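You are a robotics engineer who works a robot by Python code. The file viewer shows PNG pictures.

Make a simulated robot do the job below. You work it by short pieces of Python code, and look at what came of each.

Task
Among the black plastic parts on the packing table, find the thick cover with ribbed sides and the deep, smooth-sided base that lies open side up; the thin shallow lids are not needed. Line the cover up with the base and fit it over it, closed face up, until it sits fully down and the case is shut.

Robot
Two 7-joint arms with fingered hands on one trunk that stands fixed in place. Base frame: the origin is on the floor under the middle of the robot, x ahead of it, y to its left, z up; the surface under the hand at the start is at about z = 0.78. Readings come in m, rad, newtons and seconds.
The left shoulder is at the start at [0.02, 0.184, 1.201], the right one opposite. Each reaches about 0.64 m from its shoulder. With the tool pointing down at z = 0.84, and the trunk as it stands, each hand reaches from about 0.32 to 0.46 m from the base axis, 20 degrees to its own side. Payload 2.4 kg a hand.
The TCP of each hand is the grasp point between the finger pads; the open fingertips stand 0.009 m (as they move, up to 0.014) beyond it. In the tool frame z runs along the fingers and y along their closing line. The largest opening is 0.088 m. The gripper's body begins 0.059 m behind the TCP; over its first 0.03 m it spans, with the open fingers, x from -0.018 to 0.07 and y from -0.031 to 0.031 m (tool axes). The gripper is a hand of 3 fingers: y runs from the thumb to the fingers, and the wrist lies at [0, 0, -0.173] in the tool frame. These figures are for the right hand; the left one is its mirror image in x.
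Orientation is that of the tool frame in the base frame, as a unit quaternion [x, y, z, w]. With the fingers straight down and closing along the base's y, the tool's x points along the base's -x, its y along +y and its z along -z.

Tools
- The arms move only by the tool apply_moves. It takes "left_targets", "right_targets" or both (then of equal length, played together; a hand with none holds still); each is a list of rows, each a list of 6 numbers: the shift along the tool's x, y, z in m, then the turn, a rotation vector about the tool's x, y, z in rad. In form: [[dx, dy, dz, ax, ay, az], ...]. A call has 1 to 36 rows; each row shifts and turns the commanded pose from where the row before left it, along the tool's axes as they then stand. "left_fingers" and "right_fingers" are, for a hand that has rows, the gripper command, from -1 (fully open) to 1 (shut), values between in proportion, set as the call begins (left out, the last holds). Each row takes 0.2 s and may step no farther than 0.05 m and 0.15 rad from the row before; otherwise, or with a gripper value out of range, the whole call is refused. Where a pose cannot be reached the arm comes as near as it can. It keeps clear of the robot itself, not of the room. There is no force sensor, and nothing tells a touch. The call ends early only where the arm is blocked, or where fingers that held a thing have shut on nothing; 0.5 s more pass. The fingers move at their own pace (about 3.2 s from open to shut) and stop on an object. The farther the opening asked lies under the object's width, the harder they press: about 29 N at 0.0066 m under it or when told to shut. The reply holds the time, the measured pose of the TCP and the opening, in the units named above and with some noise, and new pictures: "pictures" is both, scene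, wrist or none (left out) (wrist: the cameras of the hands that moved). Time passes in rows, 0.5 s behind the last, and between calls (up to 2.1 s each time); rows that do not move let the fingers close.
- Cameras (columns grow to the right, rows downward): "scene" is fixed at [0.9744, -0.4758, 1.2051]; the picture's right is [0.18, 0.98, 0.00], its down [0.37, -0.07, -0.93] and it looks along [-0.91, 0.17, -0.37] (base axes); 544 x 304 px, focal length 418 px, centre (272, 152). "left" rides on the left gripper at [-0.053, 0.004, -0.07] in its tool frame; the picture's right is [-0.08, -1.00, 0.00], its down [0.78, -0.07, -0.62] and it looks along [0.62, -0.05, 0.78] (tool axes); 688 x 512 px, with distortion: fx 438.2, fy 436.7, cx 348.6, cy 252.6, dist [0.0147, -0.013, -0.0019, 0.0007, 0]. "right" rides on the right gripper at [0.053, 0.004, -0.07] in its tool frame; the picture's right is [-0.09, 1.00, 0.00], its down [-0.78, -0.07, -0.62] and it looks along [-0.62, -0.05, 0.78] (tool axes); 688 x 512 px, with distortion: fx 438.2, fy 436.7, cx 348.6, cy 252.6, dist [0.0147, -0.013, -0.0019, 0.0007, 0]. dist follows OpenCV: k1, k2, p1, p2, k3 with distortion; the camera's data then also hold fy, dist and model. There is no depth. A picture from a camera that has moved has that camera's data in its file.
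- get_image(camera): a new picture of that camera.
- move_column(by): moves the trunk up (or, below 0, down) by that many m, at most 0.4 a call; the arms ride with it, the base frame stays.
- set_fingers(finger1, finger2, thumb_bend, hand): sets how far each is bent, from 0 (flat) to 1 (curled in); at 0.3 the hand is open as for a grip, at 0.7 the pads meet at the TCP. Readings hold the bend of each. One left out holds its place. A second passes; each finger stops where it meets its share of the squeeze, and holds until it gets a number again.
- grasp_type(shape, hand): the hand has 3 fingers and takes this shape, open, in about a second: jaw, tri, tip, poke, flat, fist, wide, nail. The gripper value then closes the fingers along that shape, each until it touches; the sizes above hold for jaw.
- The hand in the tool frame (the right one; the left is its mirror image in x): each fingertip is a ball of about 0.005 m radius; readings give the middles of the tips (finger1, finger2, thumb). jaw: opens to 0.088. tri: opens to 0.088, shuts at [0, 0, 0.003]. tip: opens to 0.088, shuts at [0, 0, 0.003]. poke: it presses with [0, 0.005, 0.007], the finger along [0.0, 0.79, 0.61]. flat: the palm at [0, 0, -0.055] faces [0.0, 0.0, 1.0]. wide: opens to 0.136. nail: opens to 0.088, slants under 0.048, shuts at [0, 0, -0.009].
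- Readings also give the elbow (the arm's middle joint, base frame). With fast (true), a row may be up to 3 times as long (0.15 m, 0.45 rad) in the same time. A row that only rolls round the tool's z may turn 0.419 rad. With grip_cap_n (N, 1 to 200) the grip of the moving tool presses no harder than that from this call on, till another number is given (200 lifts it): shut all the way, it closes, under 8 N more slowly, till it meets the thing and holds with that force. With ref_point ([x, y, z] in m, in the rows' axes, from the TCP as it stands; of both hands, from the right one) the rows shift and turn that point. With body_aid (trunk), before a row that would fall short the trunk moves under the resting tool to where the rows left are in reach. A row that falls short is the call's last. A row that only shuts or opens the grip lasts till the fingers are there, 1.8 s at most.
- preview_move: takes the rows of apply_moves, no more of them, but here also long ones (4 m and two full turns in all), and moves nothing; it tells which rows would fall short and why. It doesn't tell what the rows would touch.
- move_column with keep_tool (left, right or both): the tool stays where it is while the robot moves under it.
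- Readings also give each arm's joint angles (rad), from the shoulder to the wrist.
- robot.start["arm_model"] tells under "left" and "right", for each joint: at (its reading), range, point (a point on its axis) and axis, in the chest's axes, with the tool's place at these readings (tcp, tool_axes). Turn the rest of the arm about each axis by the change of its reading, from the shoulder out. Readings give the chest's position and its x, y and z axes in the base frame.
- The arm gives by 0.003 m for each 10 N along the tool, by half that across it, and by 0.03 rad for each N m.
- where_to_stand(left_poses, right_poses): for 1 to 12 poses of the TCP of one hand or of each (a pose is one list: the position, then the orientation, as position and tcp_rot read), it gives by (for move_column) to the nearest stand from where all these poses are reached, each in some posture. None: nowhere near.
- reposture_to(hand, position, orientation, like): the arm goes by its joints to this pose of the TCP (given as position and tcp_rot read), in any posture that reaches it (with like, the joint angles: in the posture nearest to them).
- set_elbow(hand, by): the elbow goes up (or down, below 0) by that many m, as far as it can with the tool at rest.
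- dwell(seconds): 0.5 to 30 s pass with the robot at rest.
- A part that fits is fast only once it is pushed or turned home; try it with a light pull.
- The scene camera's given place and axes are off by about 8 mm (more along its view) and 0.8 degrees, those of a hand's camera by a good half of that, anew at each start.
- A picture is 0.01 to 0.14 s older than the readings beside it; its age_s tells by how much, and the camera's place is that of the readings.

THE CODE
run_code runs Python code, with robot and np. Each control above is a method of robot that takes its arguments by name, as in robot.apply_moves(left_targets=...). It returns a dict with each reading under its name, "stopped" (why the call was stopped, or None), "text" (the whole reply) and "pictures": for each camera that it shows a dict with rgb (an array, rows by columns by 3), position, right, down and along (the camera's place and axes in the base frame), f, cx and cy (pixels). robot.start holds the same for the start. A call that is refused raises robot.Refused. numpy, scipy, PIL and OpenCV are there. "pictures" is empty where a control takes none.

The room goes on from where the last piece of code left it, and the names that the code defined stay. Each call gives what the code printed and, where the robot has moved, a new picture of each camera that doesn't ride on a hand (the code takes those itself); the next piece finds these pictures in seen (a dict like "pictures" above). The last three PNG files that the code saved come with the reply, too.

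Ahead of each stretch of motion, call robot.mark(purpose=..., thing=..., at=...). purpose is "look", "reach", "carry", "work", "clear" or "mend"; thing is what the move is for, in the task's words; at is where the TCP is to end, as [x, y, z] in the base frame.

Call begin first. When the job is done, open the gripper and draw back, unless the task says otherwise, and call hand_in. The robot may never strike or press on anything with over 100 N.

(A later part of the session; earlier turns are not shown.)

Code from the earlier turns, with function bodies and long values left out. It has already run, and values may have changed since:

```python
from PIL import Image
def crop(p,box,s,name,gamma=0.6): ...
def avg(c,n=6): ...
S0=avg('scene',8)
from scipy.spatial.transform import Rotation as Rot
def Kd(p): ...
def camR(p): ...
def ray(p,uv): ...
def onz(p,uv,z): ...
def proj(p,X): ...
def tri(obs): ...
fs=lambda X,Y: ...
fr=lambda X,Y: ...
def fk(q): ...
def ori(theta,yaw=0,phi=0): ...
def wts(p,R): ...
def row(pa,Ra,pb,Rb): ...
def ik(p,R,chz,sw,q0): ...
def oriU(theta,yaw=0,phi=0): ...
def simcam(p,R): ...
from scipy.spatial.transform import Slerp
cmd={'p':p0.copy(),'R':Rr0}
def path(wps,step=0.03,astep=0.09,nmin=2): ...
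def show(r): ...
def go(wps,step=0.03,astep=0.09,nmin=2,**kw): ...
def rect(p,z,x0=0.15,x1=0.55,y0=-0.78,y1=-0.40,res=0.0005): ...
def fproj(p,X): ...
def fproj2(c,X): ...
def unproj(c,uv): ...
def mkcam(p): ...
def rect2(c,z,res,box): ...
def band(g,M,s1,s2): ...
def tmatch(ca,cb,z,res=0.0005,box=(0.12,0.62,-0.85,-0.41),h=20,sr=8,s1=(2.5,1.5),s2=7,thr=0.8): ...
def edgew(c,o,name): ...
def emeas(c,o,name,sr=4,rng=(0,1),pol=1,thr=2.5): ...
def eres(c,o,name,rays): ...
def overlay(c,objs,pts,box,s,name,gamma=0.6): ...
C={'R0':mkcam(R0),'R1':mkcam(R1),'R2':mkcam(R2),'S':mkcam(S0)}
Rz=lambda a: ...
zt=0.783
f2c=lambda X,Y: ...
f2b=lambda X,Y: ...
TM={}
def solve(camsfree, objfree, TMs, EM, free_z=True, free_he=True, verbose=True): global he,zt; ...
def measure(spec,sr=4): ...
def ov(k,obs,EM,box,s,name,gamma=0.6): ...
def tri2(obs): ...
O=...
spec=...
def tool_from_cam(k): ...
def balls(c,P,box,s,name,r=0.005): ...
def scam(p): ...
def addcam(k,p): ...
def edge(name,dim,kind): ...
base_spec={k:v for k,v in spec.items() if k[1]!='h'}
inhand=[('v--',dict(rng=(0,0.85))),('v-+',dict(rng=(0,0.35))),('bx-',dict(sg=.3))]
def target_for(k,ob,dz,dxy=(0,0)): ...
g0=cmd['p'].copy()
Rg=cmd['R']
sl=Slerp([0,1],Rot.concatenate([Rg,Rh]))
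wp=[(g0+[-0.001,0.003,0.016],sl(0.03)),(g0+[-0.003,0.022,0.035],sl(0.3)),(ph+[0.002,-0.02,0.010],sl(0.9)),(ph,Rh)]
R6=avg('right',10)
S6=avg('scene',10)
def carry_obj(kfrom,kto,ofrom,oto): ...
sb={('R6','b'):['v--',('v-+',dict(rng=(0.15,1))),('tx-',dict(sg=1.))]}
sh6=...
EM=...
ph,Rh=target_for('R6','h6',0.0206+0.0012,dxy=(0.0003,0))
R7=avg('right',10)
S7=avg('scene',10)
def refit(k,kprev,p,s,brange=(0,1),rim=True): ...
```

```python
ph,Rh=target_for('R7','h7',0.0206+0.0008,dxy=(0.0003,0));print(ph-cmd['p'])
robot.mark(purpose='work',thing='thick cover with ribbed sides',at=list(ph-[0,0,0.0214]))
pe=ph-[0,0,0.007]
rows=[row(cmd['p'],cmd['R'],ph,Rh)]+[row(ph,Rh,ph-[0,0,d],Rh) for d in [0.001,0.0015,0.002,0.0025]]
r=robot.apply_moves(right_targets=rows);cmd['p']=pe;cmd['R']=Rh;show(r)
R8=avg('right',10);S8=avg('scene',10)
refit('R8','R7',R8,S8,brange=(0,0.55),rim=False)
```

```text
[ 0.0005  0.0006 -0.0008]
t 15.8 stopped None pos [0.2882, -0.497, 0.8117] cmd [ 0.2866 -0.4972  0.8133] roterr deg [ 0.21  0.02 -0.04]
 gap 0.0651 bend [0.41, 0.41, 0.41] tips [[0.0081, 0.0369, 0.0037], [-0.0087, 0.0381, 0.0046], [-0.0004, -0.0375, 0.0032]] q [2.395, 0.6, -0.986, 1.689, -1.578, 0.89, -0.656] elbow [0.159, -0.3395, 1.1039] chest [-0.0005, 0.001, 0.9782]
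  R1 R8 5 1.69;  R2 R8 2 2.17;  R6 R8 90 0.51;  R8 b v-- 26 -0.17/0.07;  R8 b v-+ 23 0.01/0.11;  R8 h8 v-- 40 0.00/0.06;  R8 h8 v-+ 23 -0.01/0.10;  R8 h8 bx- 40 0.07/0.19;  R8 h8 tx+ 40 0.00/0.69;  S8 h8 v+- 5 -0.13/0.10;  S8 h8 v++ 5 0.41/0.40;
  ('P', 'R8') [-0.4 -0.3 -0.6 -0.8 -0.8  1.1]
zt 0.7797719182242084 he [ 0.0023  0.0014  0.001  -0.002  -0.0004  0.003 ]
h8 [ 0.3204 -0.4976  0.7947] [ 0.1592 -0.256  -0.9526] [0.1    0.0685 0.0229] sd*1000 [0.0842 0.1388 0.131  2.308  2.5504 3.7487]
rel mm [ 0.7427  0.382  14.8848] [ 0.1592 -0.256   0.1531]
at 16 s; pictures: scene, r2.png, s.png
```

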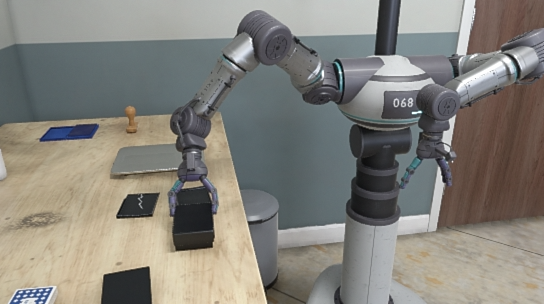

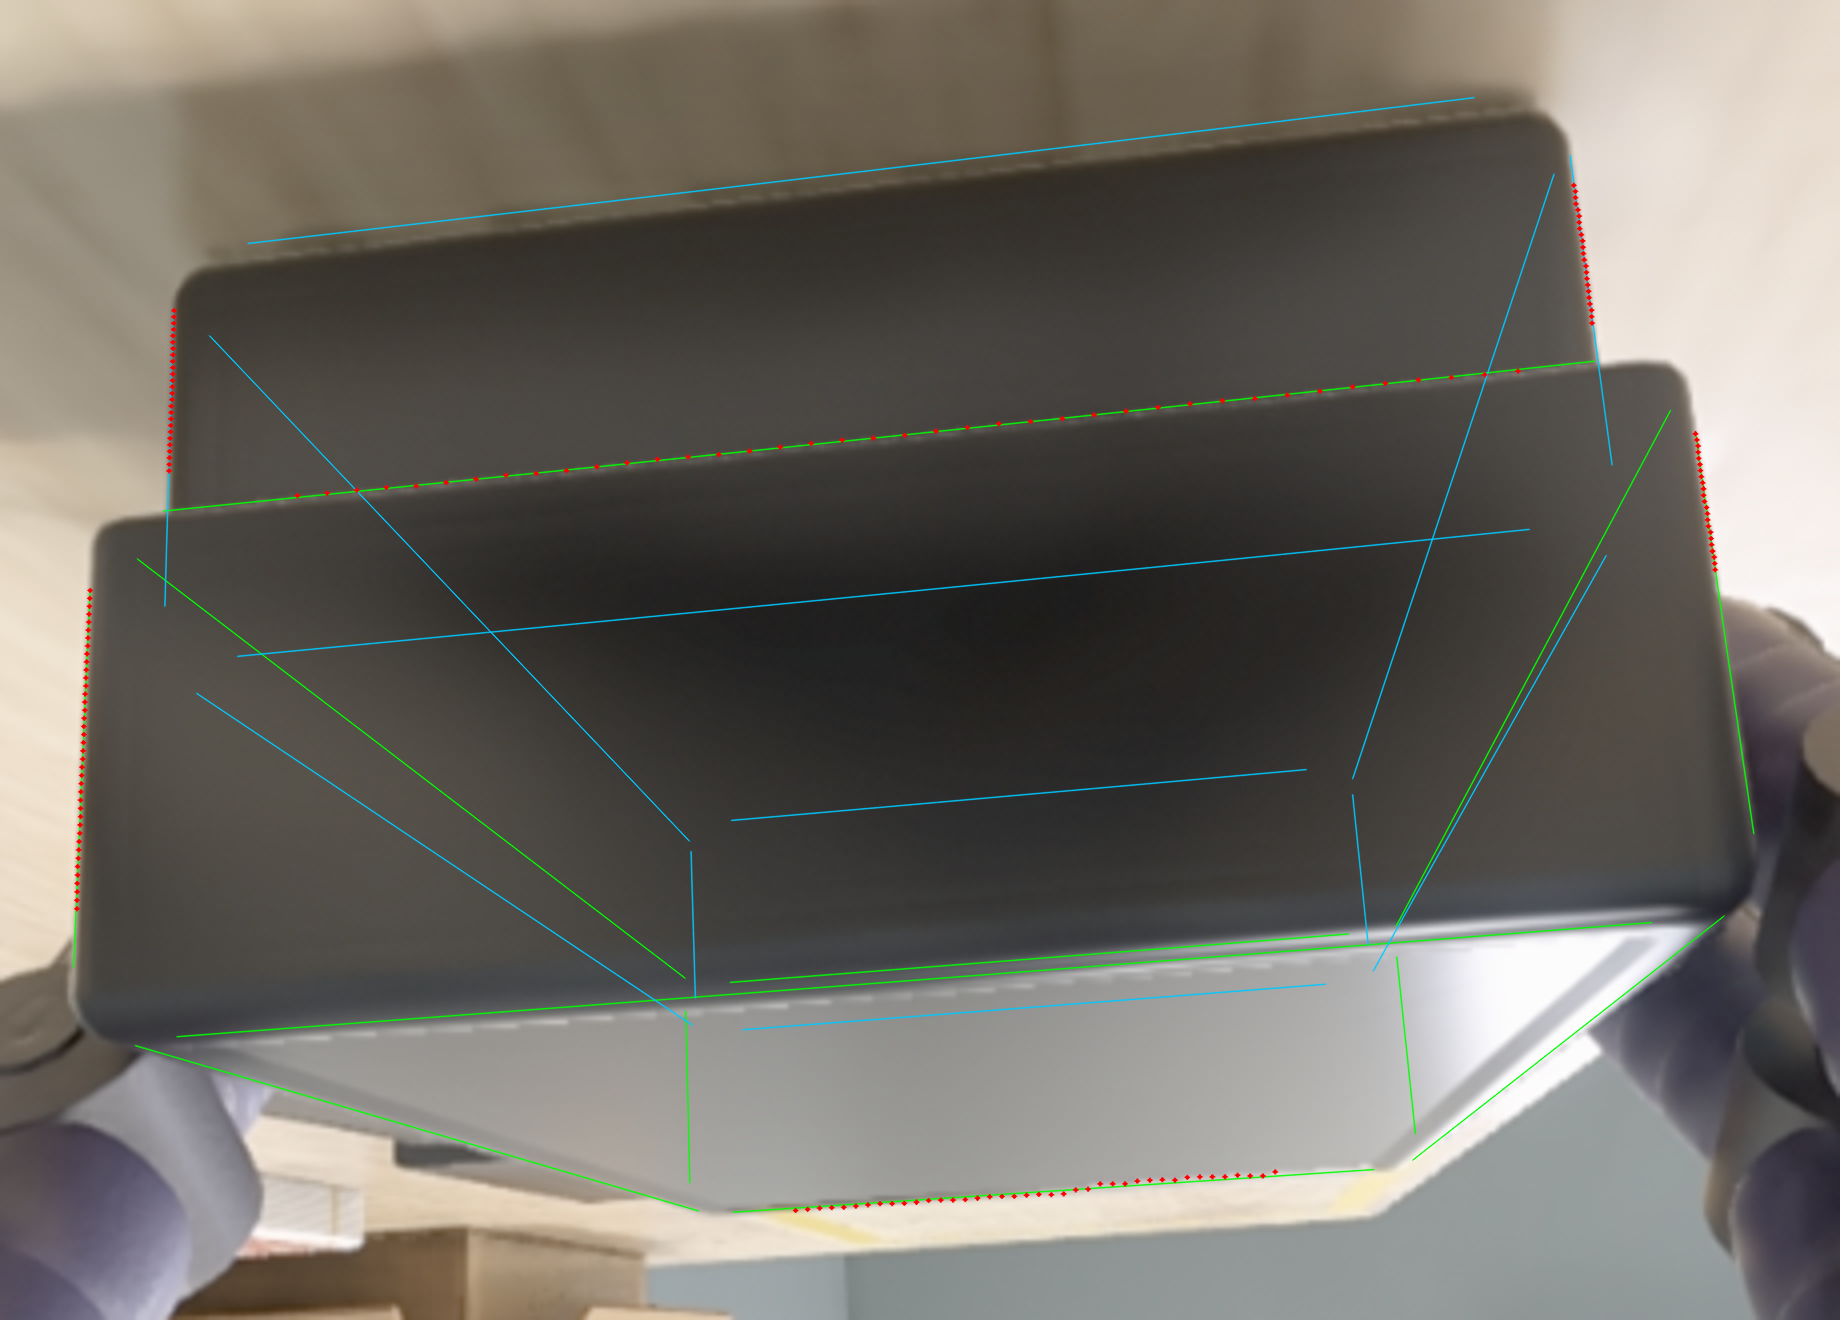

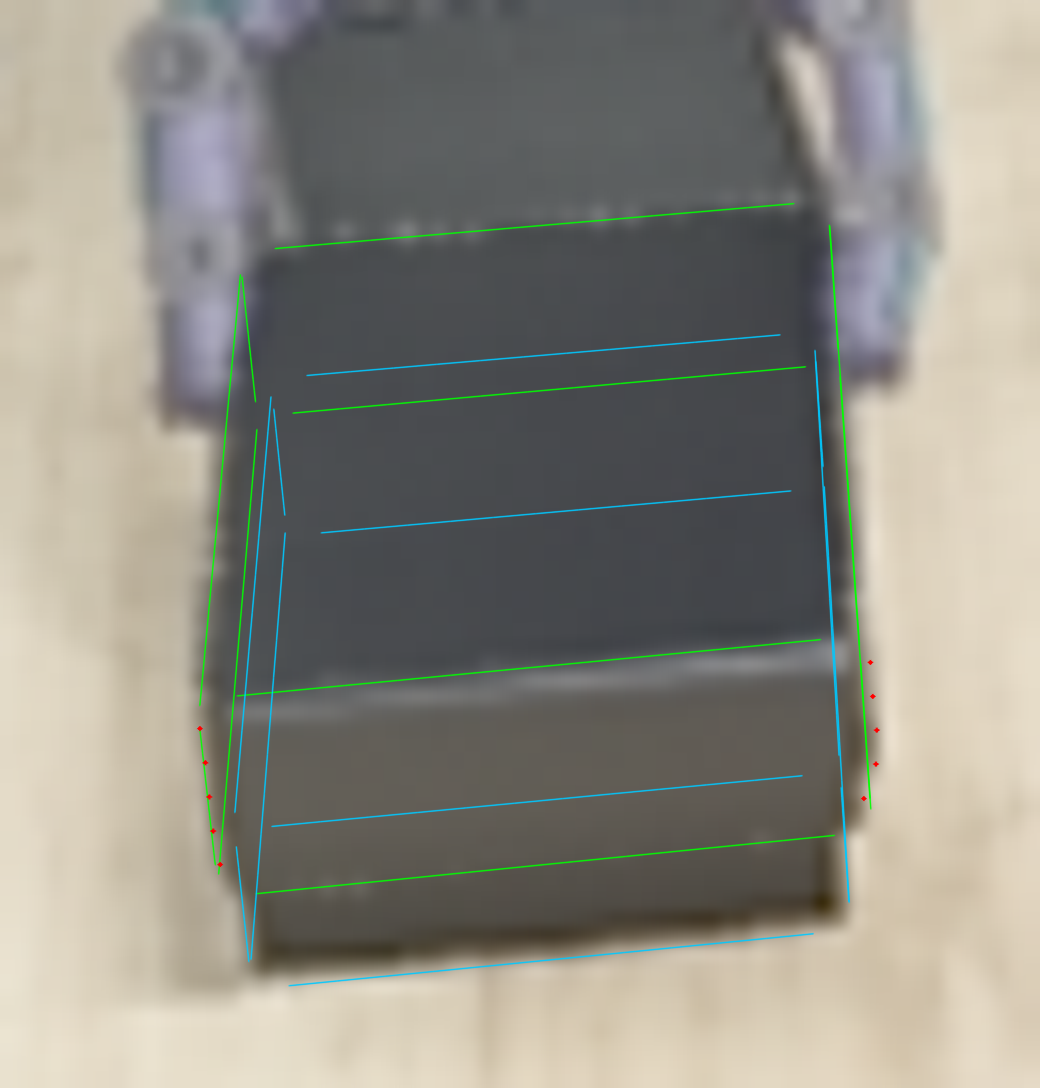

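```python
pe=cmd['p']+[-0.0004,-0.0003,-0.0165]
robot.mark(purpose='work',thing='thick cover with ribbed sides',at=list(pe))
r=go([(pe,Rot.from_euler('y',0.25,degrees=True)*cmd['R'])],step=0.0035)
R9=avg('right',10);S9=avg('scene',10)
addcam('R9',R9);C['S9']=scam(S9)
for it in range(2):
    T={}
    for a in ['R2','R6','R8']:
        m=tmatch(C[a],C['R9'],zt,sr=8,s1=(4,1.5),s2=8,h=14,box=(0.2,0.5,-0.7,-0.41))
        if m is not None:T[a,'R9']=m
    solve(['R9'],{},T,{},free_z=False,free_he=False,verbose=False)
carry_obj('R8','R9','h8','h9')
s9={('R9','h9'):inhand+[('tx+',dict(rng=(0.1,0.85),sg=.4))],('S9','h9'):['v+-',('v++',dict(sg=.7)),('bx+',dict(sg=.3))]}
for sr in [5,2]:
    EM=measure(s9,sr=sr);solve(['R9'],{'h9':'six'},T,EM,free_z=False,free_he=False,verbose=sr==2)
print((O['h9']['t']-O['b']['t'])*1000)
ov('R9',['h9'],EM,(60,0,600,330),3,'r2.png');ov('S9',['h9'],EM,(160,190,225,258),16,'s.png')
```

```text
t 17.7 stopped None pos [0.2871, -0.4941, 0.7973] cmd [ 0.2862 -0.4975  0.7968] roterr deg [ 0.17 -0.08  0.07]
 gap 0.0651 bend [0.41, 0.41, 0.41] tips [[0.0081, 0.0369, 0.0037], [-0.0078, 0.0372, 0.0043], [-0.0004, -0.0375, 0.0032]] q [2.356, 0.635, -0.946, 1.676, -1.548, 0.871, -0.696] elbow [0.1612, -0.3418, 1.0952] chest [-0.0007, 0.0013, 0.9782]
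  R2 R9 2 1.30;  R6 R9 30 0.56;  R8 R9 34 0.67;  R9 h9 v-- 40 0.01/0.08;  R9 h9 v-+ 21 0.01/0.09;  R9 h9 bx- 40 -0.06/0.07;  R9 h9 tx+ 39 -0.30/0.69;  S9 h9 v+- 5 0.04/0.17;  S9 h9 v++ 5 0.08/0.32;  S9 h9 bx+ 24 -0.17/0.10;
  ('P', 'R9') [-0.2 -0.4 -0.8 -3.   0.1  0.6]
zt 0.7797719182242084 he [ 0.0023  0.0014  0.001  -0.002  -0.0004  0.003 ]
h9 [ 0.32   -0.4969  0.78  ] [ 0.1142 -0.0581 -0.9211] [0.1    0.0685 0.0229] sd*1000 [0.2371 0.1718 0.153  2.0923 1.9824 3.3781]
[0.3496 1.0918 0.2394]
at 18 s; pictures: scene, r2.png, s.png
```

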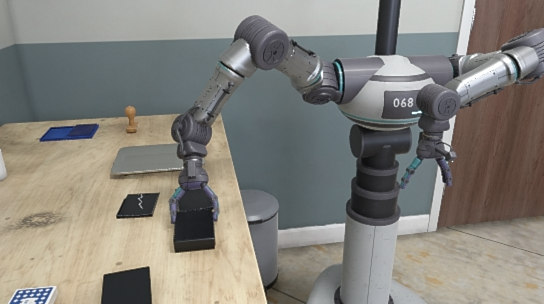

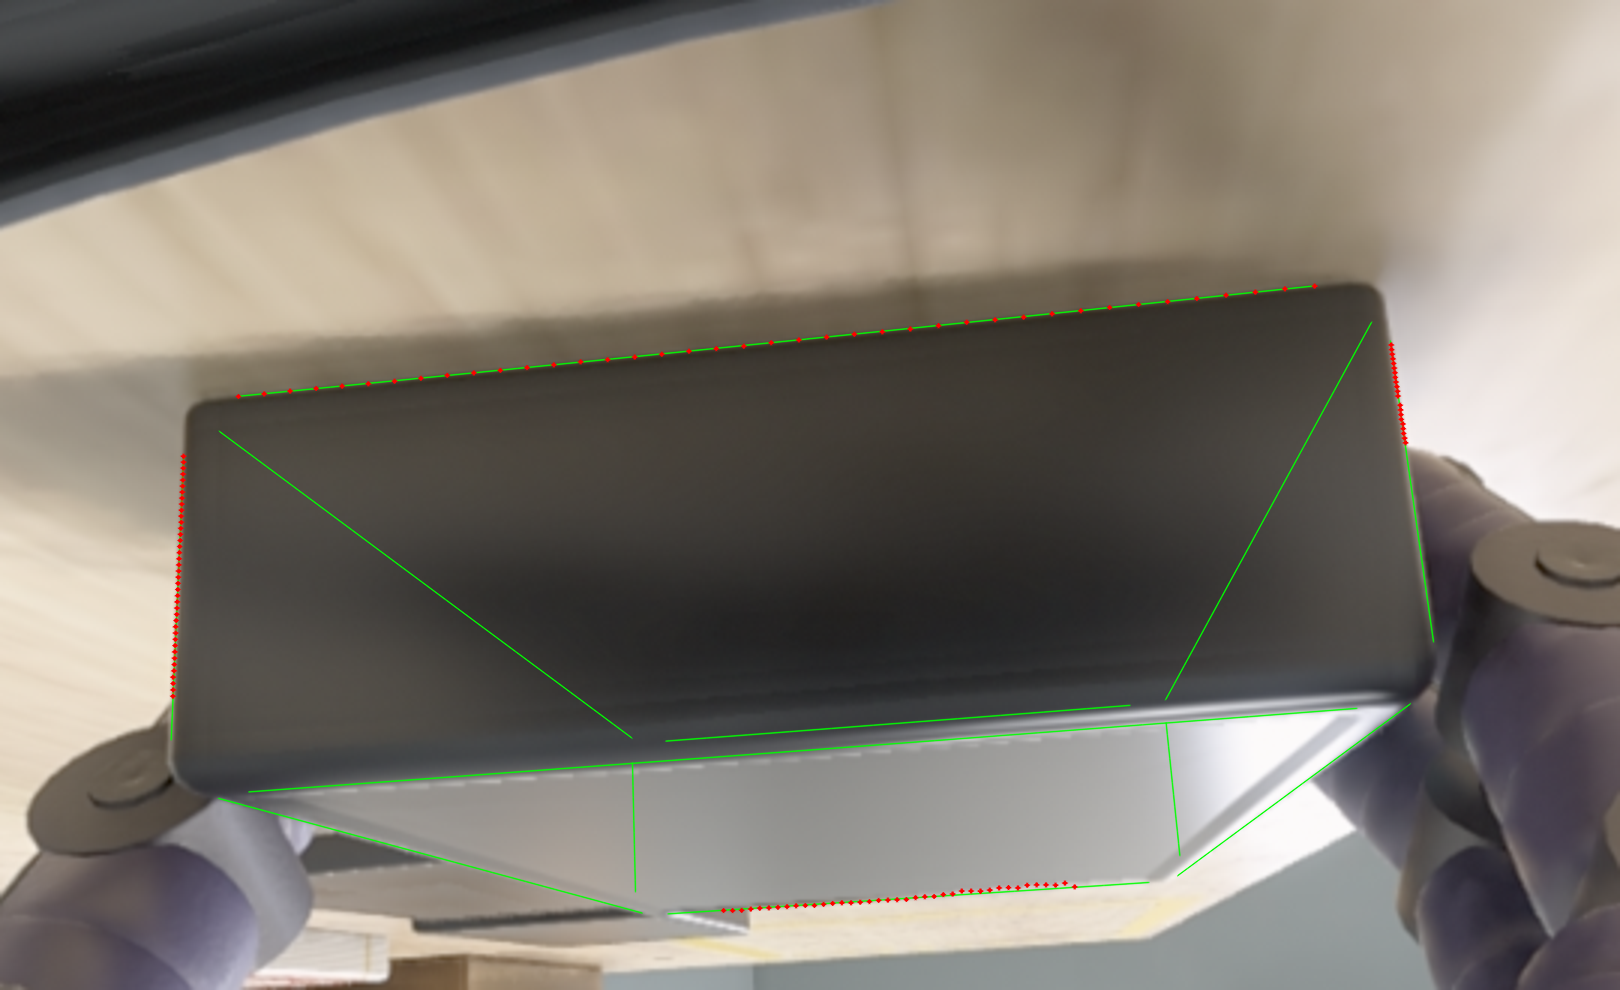

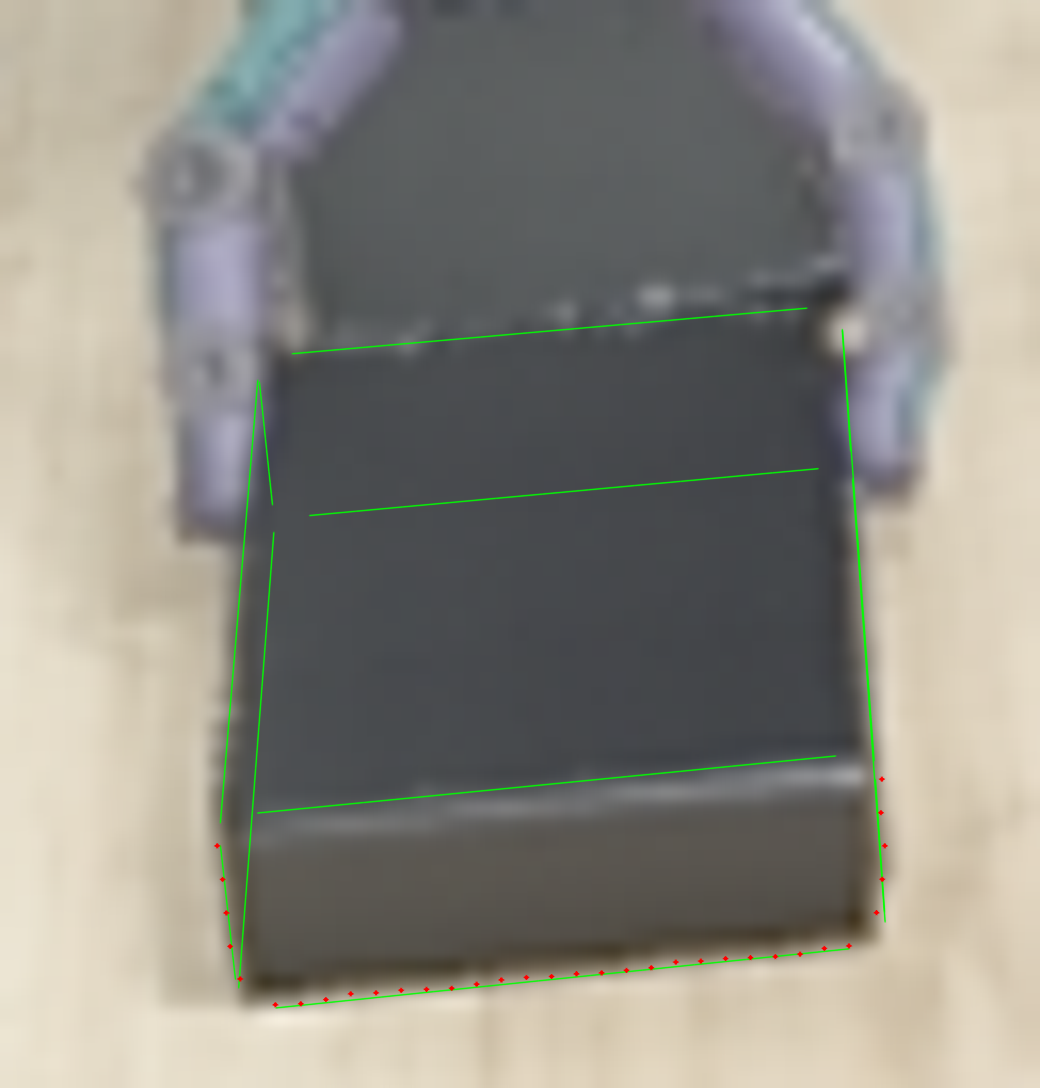

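```python
pe=cmd['p']+[-0.055,0.008,0.10]
robot.mark(purpose='clear',thing='thick cover with ribbed sides',at=list(pe))
r=robot.apply_moves(right_targets=[[0]*6],right_fingers=-1);show(r)
if r['right_finger_gap']>0.08:
    r=go([(cmd['p']+[-0.012,0,0.032],cmd['R']),(pe,oriU(25,-2))],step=0.022)
RA=avg('right',10);SA=avg('scene',10)
addcam('RA',RA);C['SA']=scam(SA)
for it in range(2):
    T={}
    for a in ['R0','R1','R2']:
        m=tmatch(C[a],C['RA'],zt,sr=8,s1=(3,1.5),s2=8)
        if m is not None:T[a,'RA']=m
    solve(['RA'],{},T,{},free_z=False,free_he=False,verbose=False)
O['hA']=dict(O['h9'])
sA={('RA','hA'):['v--','v-+',('bx-',dict(sg=.4)),'tx+'],('SA','hA'):['v+-',('v++',dict(sg=.7)),('bx+',dict(sg=.3))]}
for sr in [4,2]:
    EM=measure(sA,sr=sr);solve(['RA'],{'hA':'six'},T,EM,free_z=False,free_he=False,verbose=sr==2)
print((O['hA']['t']-O['b']['t'])*1000)
ov('RA',['hA'],EM,(0,0,688,512),2,'r2.png',0.7)
Image.fromarray(np.concatenate([S0['rgb'][90:,:280],SA['rgb'][90:,:280]],1).astype(np.uint8)).resize((1680,642),Image.BICUBIC).save('s.png')
```

```text
t 19.0 stopped None pos [0.2876, -0.4959, 0.7951] cmd [ 0.2862 -0.4975  0.7968] roterr deg [ 0.22  0.17 -0.04]
 gap 0.0879 bend [0.3, 0.29, 0.28] tips [[0.0076, 0.049, 0.0041], [-0.008, 0.0509, 0.0042], [-0.0005, -0.0497, 0.0029]] q [2.353, 0.637, -0.944, 1.676, -1.548, 0.869, -0.698] elbow [0.155, -0.3436, 1.0955] chest [-0.0006, 0.001, 0.9782]
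t 20.9 stopped None pos [0.2317, -0.4881, 0.8953] cmd [ 0.2312 -0.4895  0.8968] roterr deg [ 0.13 -0.07 -0.2 ]
 gap 0.0879 bend [0.3, 0.29, 0.27] tips [[0.0076, 0.049, 0.0041], [-0.008, 0.0509, 0.0042], [-0.0005, -0.0497, 0.0029]] q [2.466, 0.318, -1.319, 1.728, -1.974, 1.124, -0.295] elbow [0.1642, -0.2879, 1.1464] chest [-0.0006, 0.001, 0.9776]
  R0 RA 359 0.30;  R1 RA 396 0.29;  R2 RA 272 0.33;  RA hA v-- 20 -0.12/0.16;  RA hA v-+ 20 -0.15/0.09;  RA hA bx- 38 0.02/0.10;  RA hA tx+ 35 -0.08/0.16;  SA hA v+- 5 -0.14/0.18;  SA hA v++ 5 0.17/0.35;  SA hA bx+ 24 -0.63/0.09;
  ('P', 'RA') [ 0.2  0.4 -0.7 -1.3  0.3 -0.3]
zt 0.7797719182242084 he [ 0.0023  0.0014  0.001  -0.002  -0.0004  0.003 ]
hA [ 0.3207 -0.4971  0.7794] [ 0.0456 -0.2966 -0.9702] [0.1    0.0685 0.0229] sd*1000 [0.217  0.1491 0.2501 3.4384 4.4036 2.7449]
[ 1.0619  0.8878 -0.4106]
at 21 s; pictures: scene, r2.png, s.png
```

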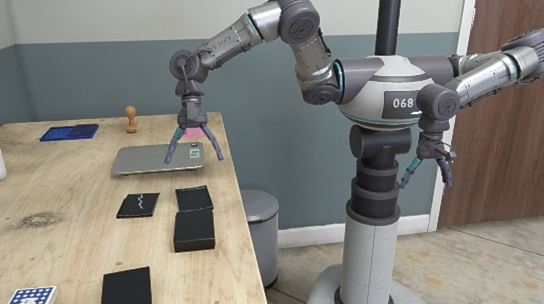

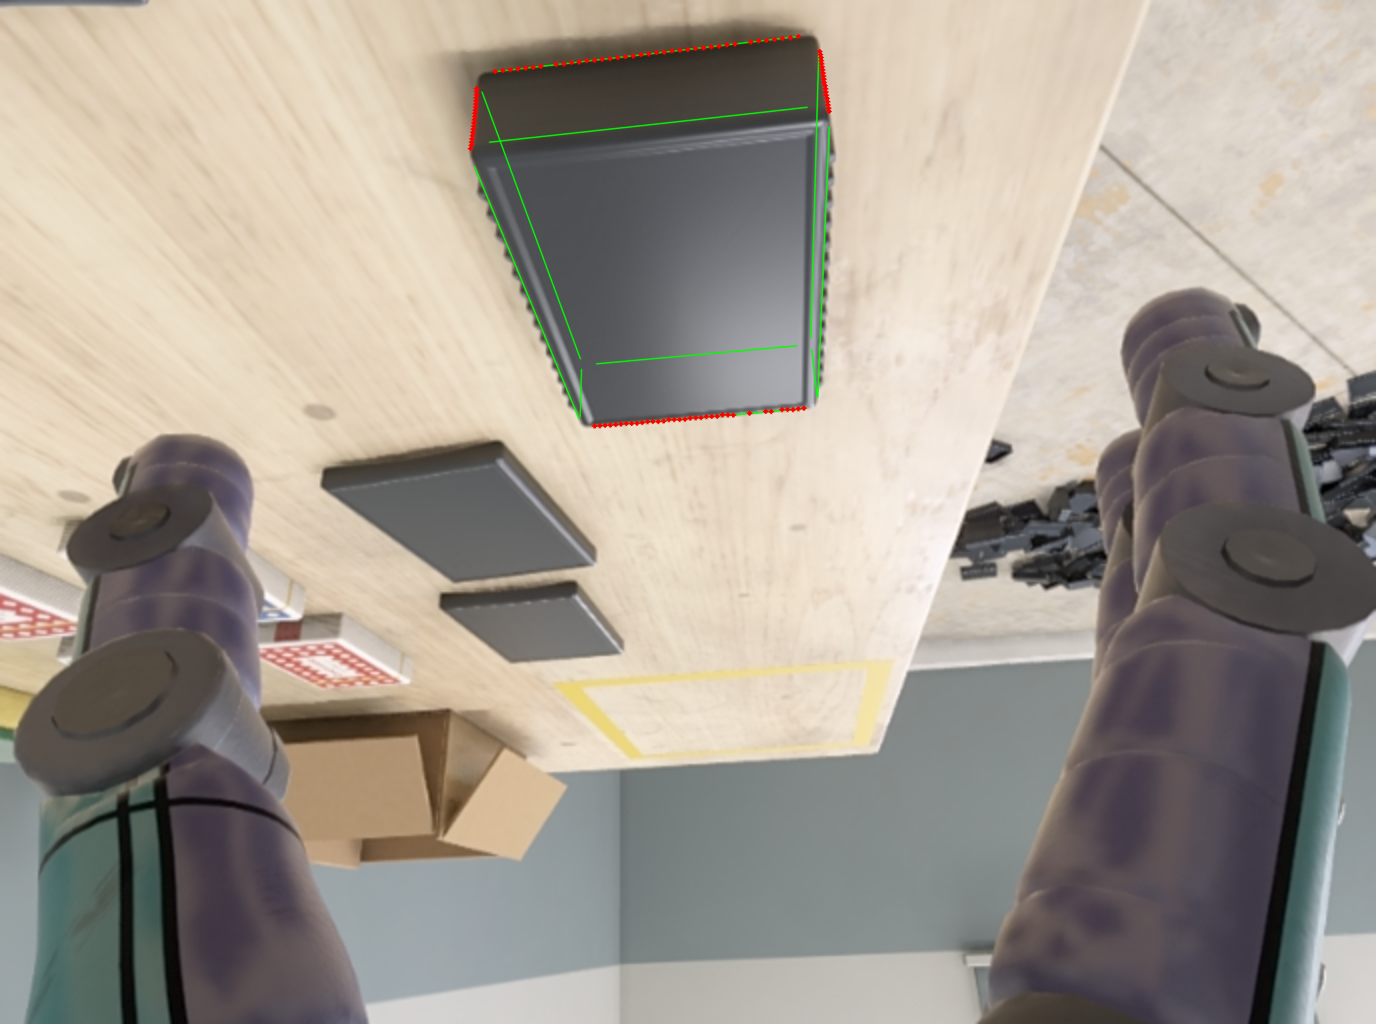

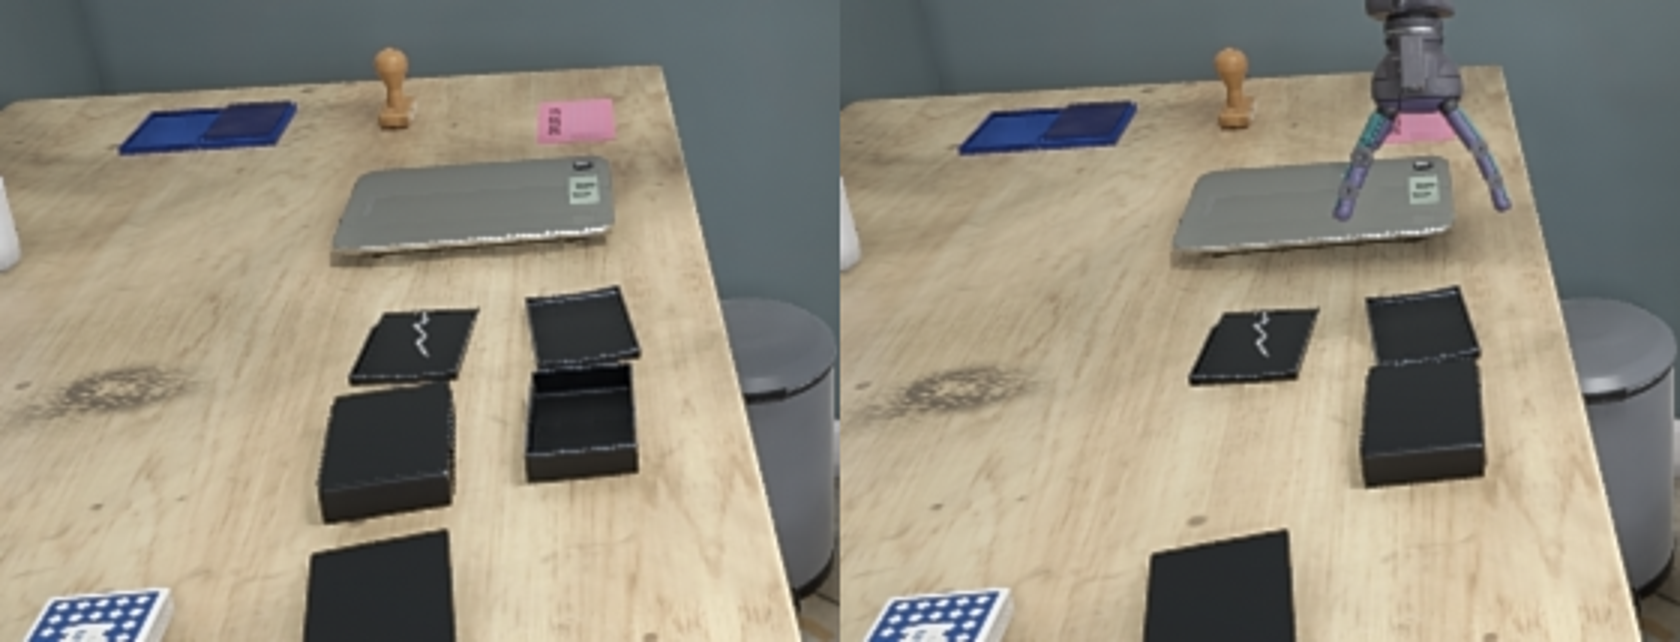

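Request:
hand_in()

```text
Handed in.
```

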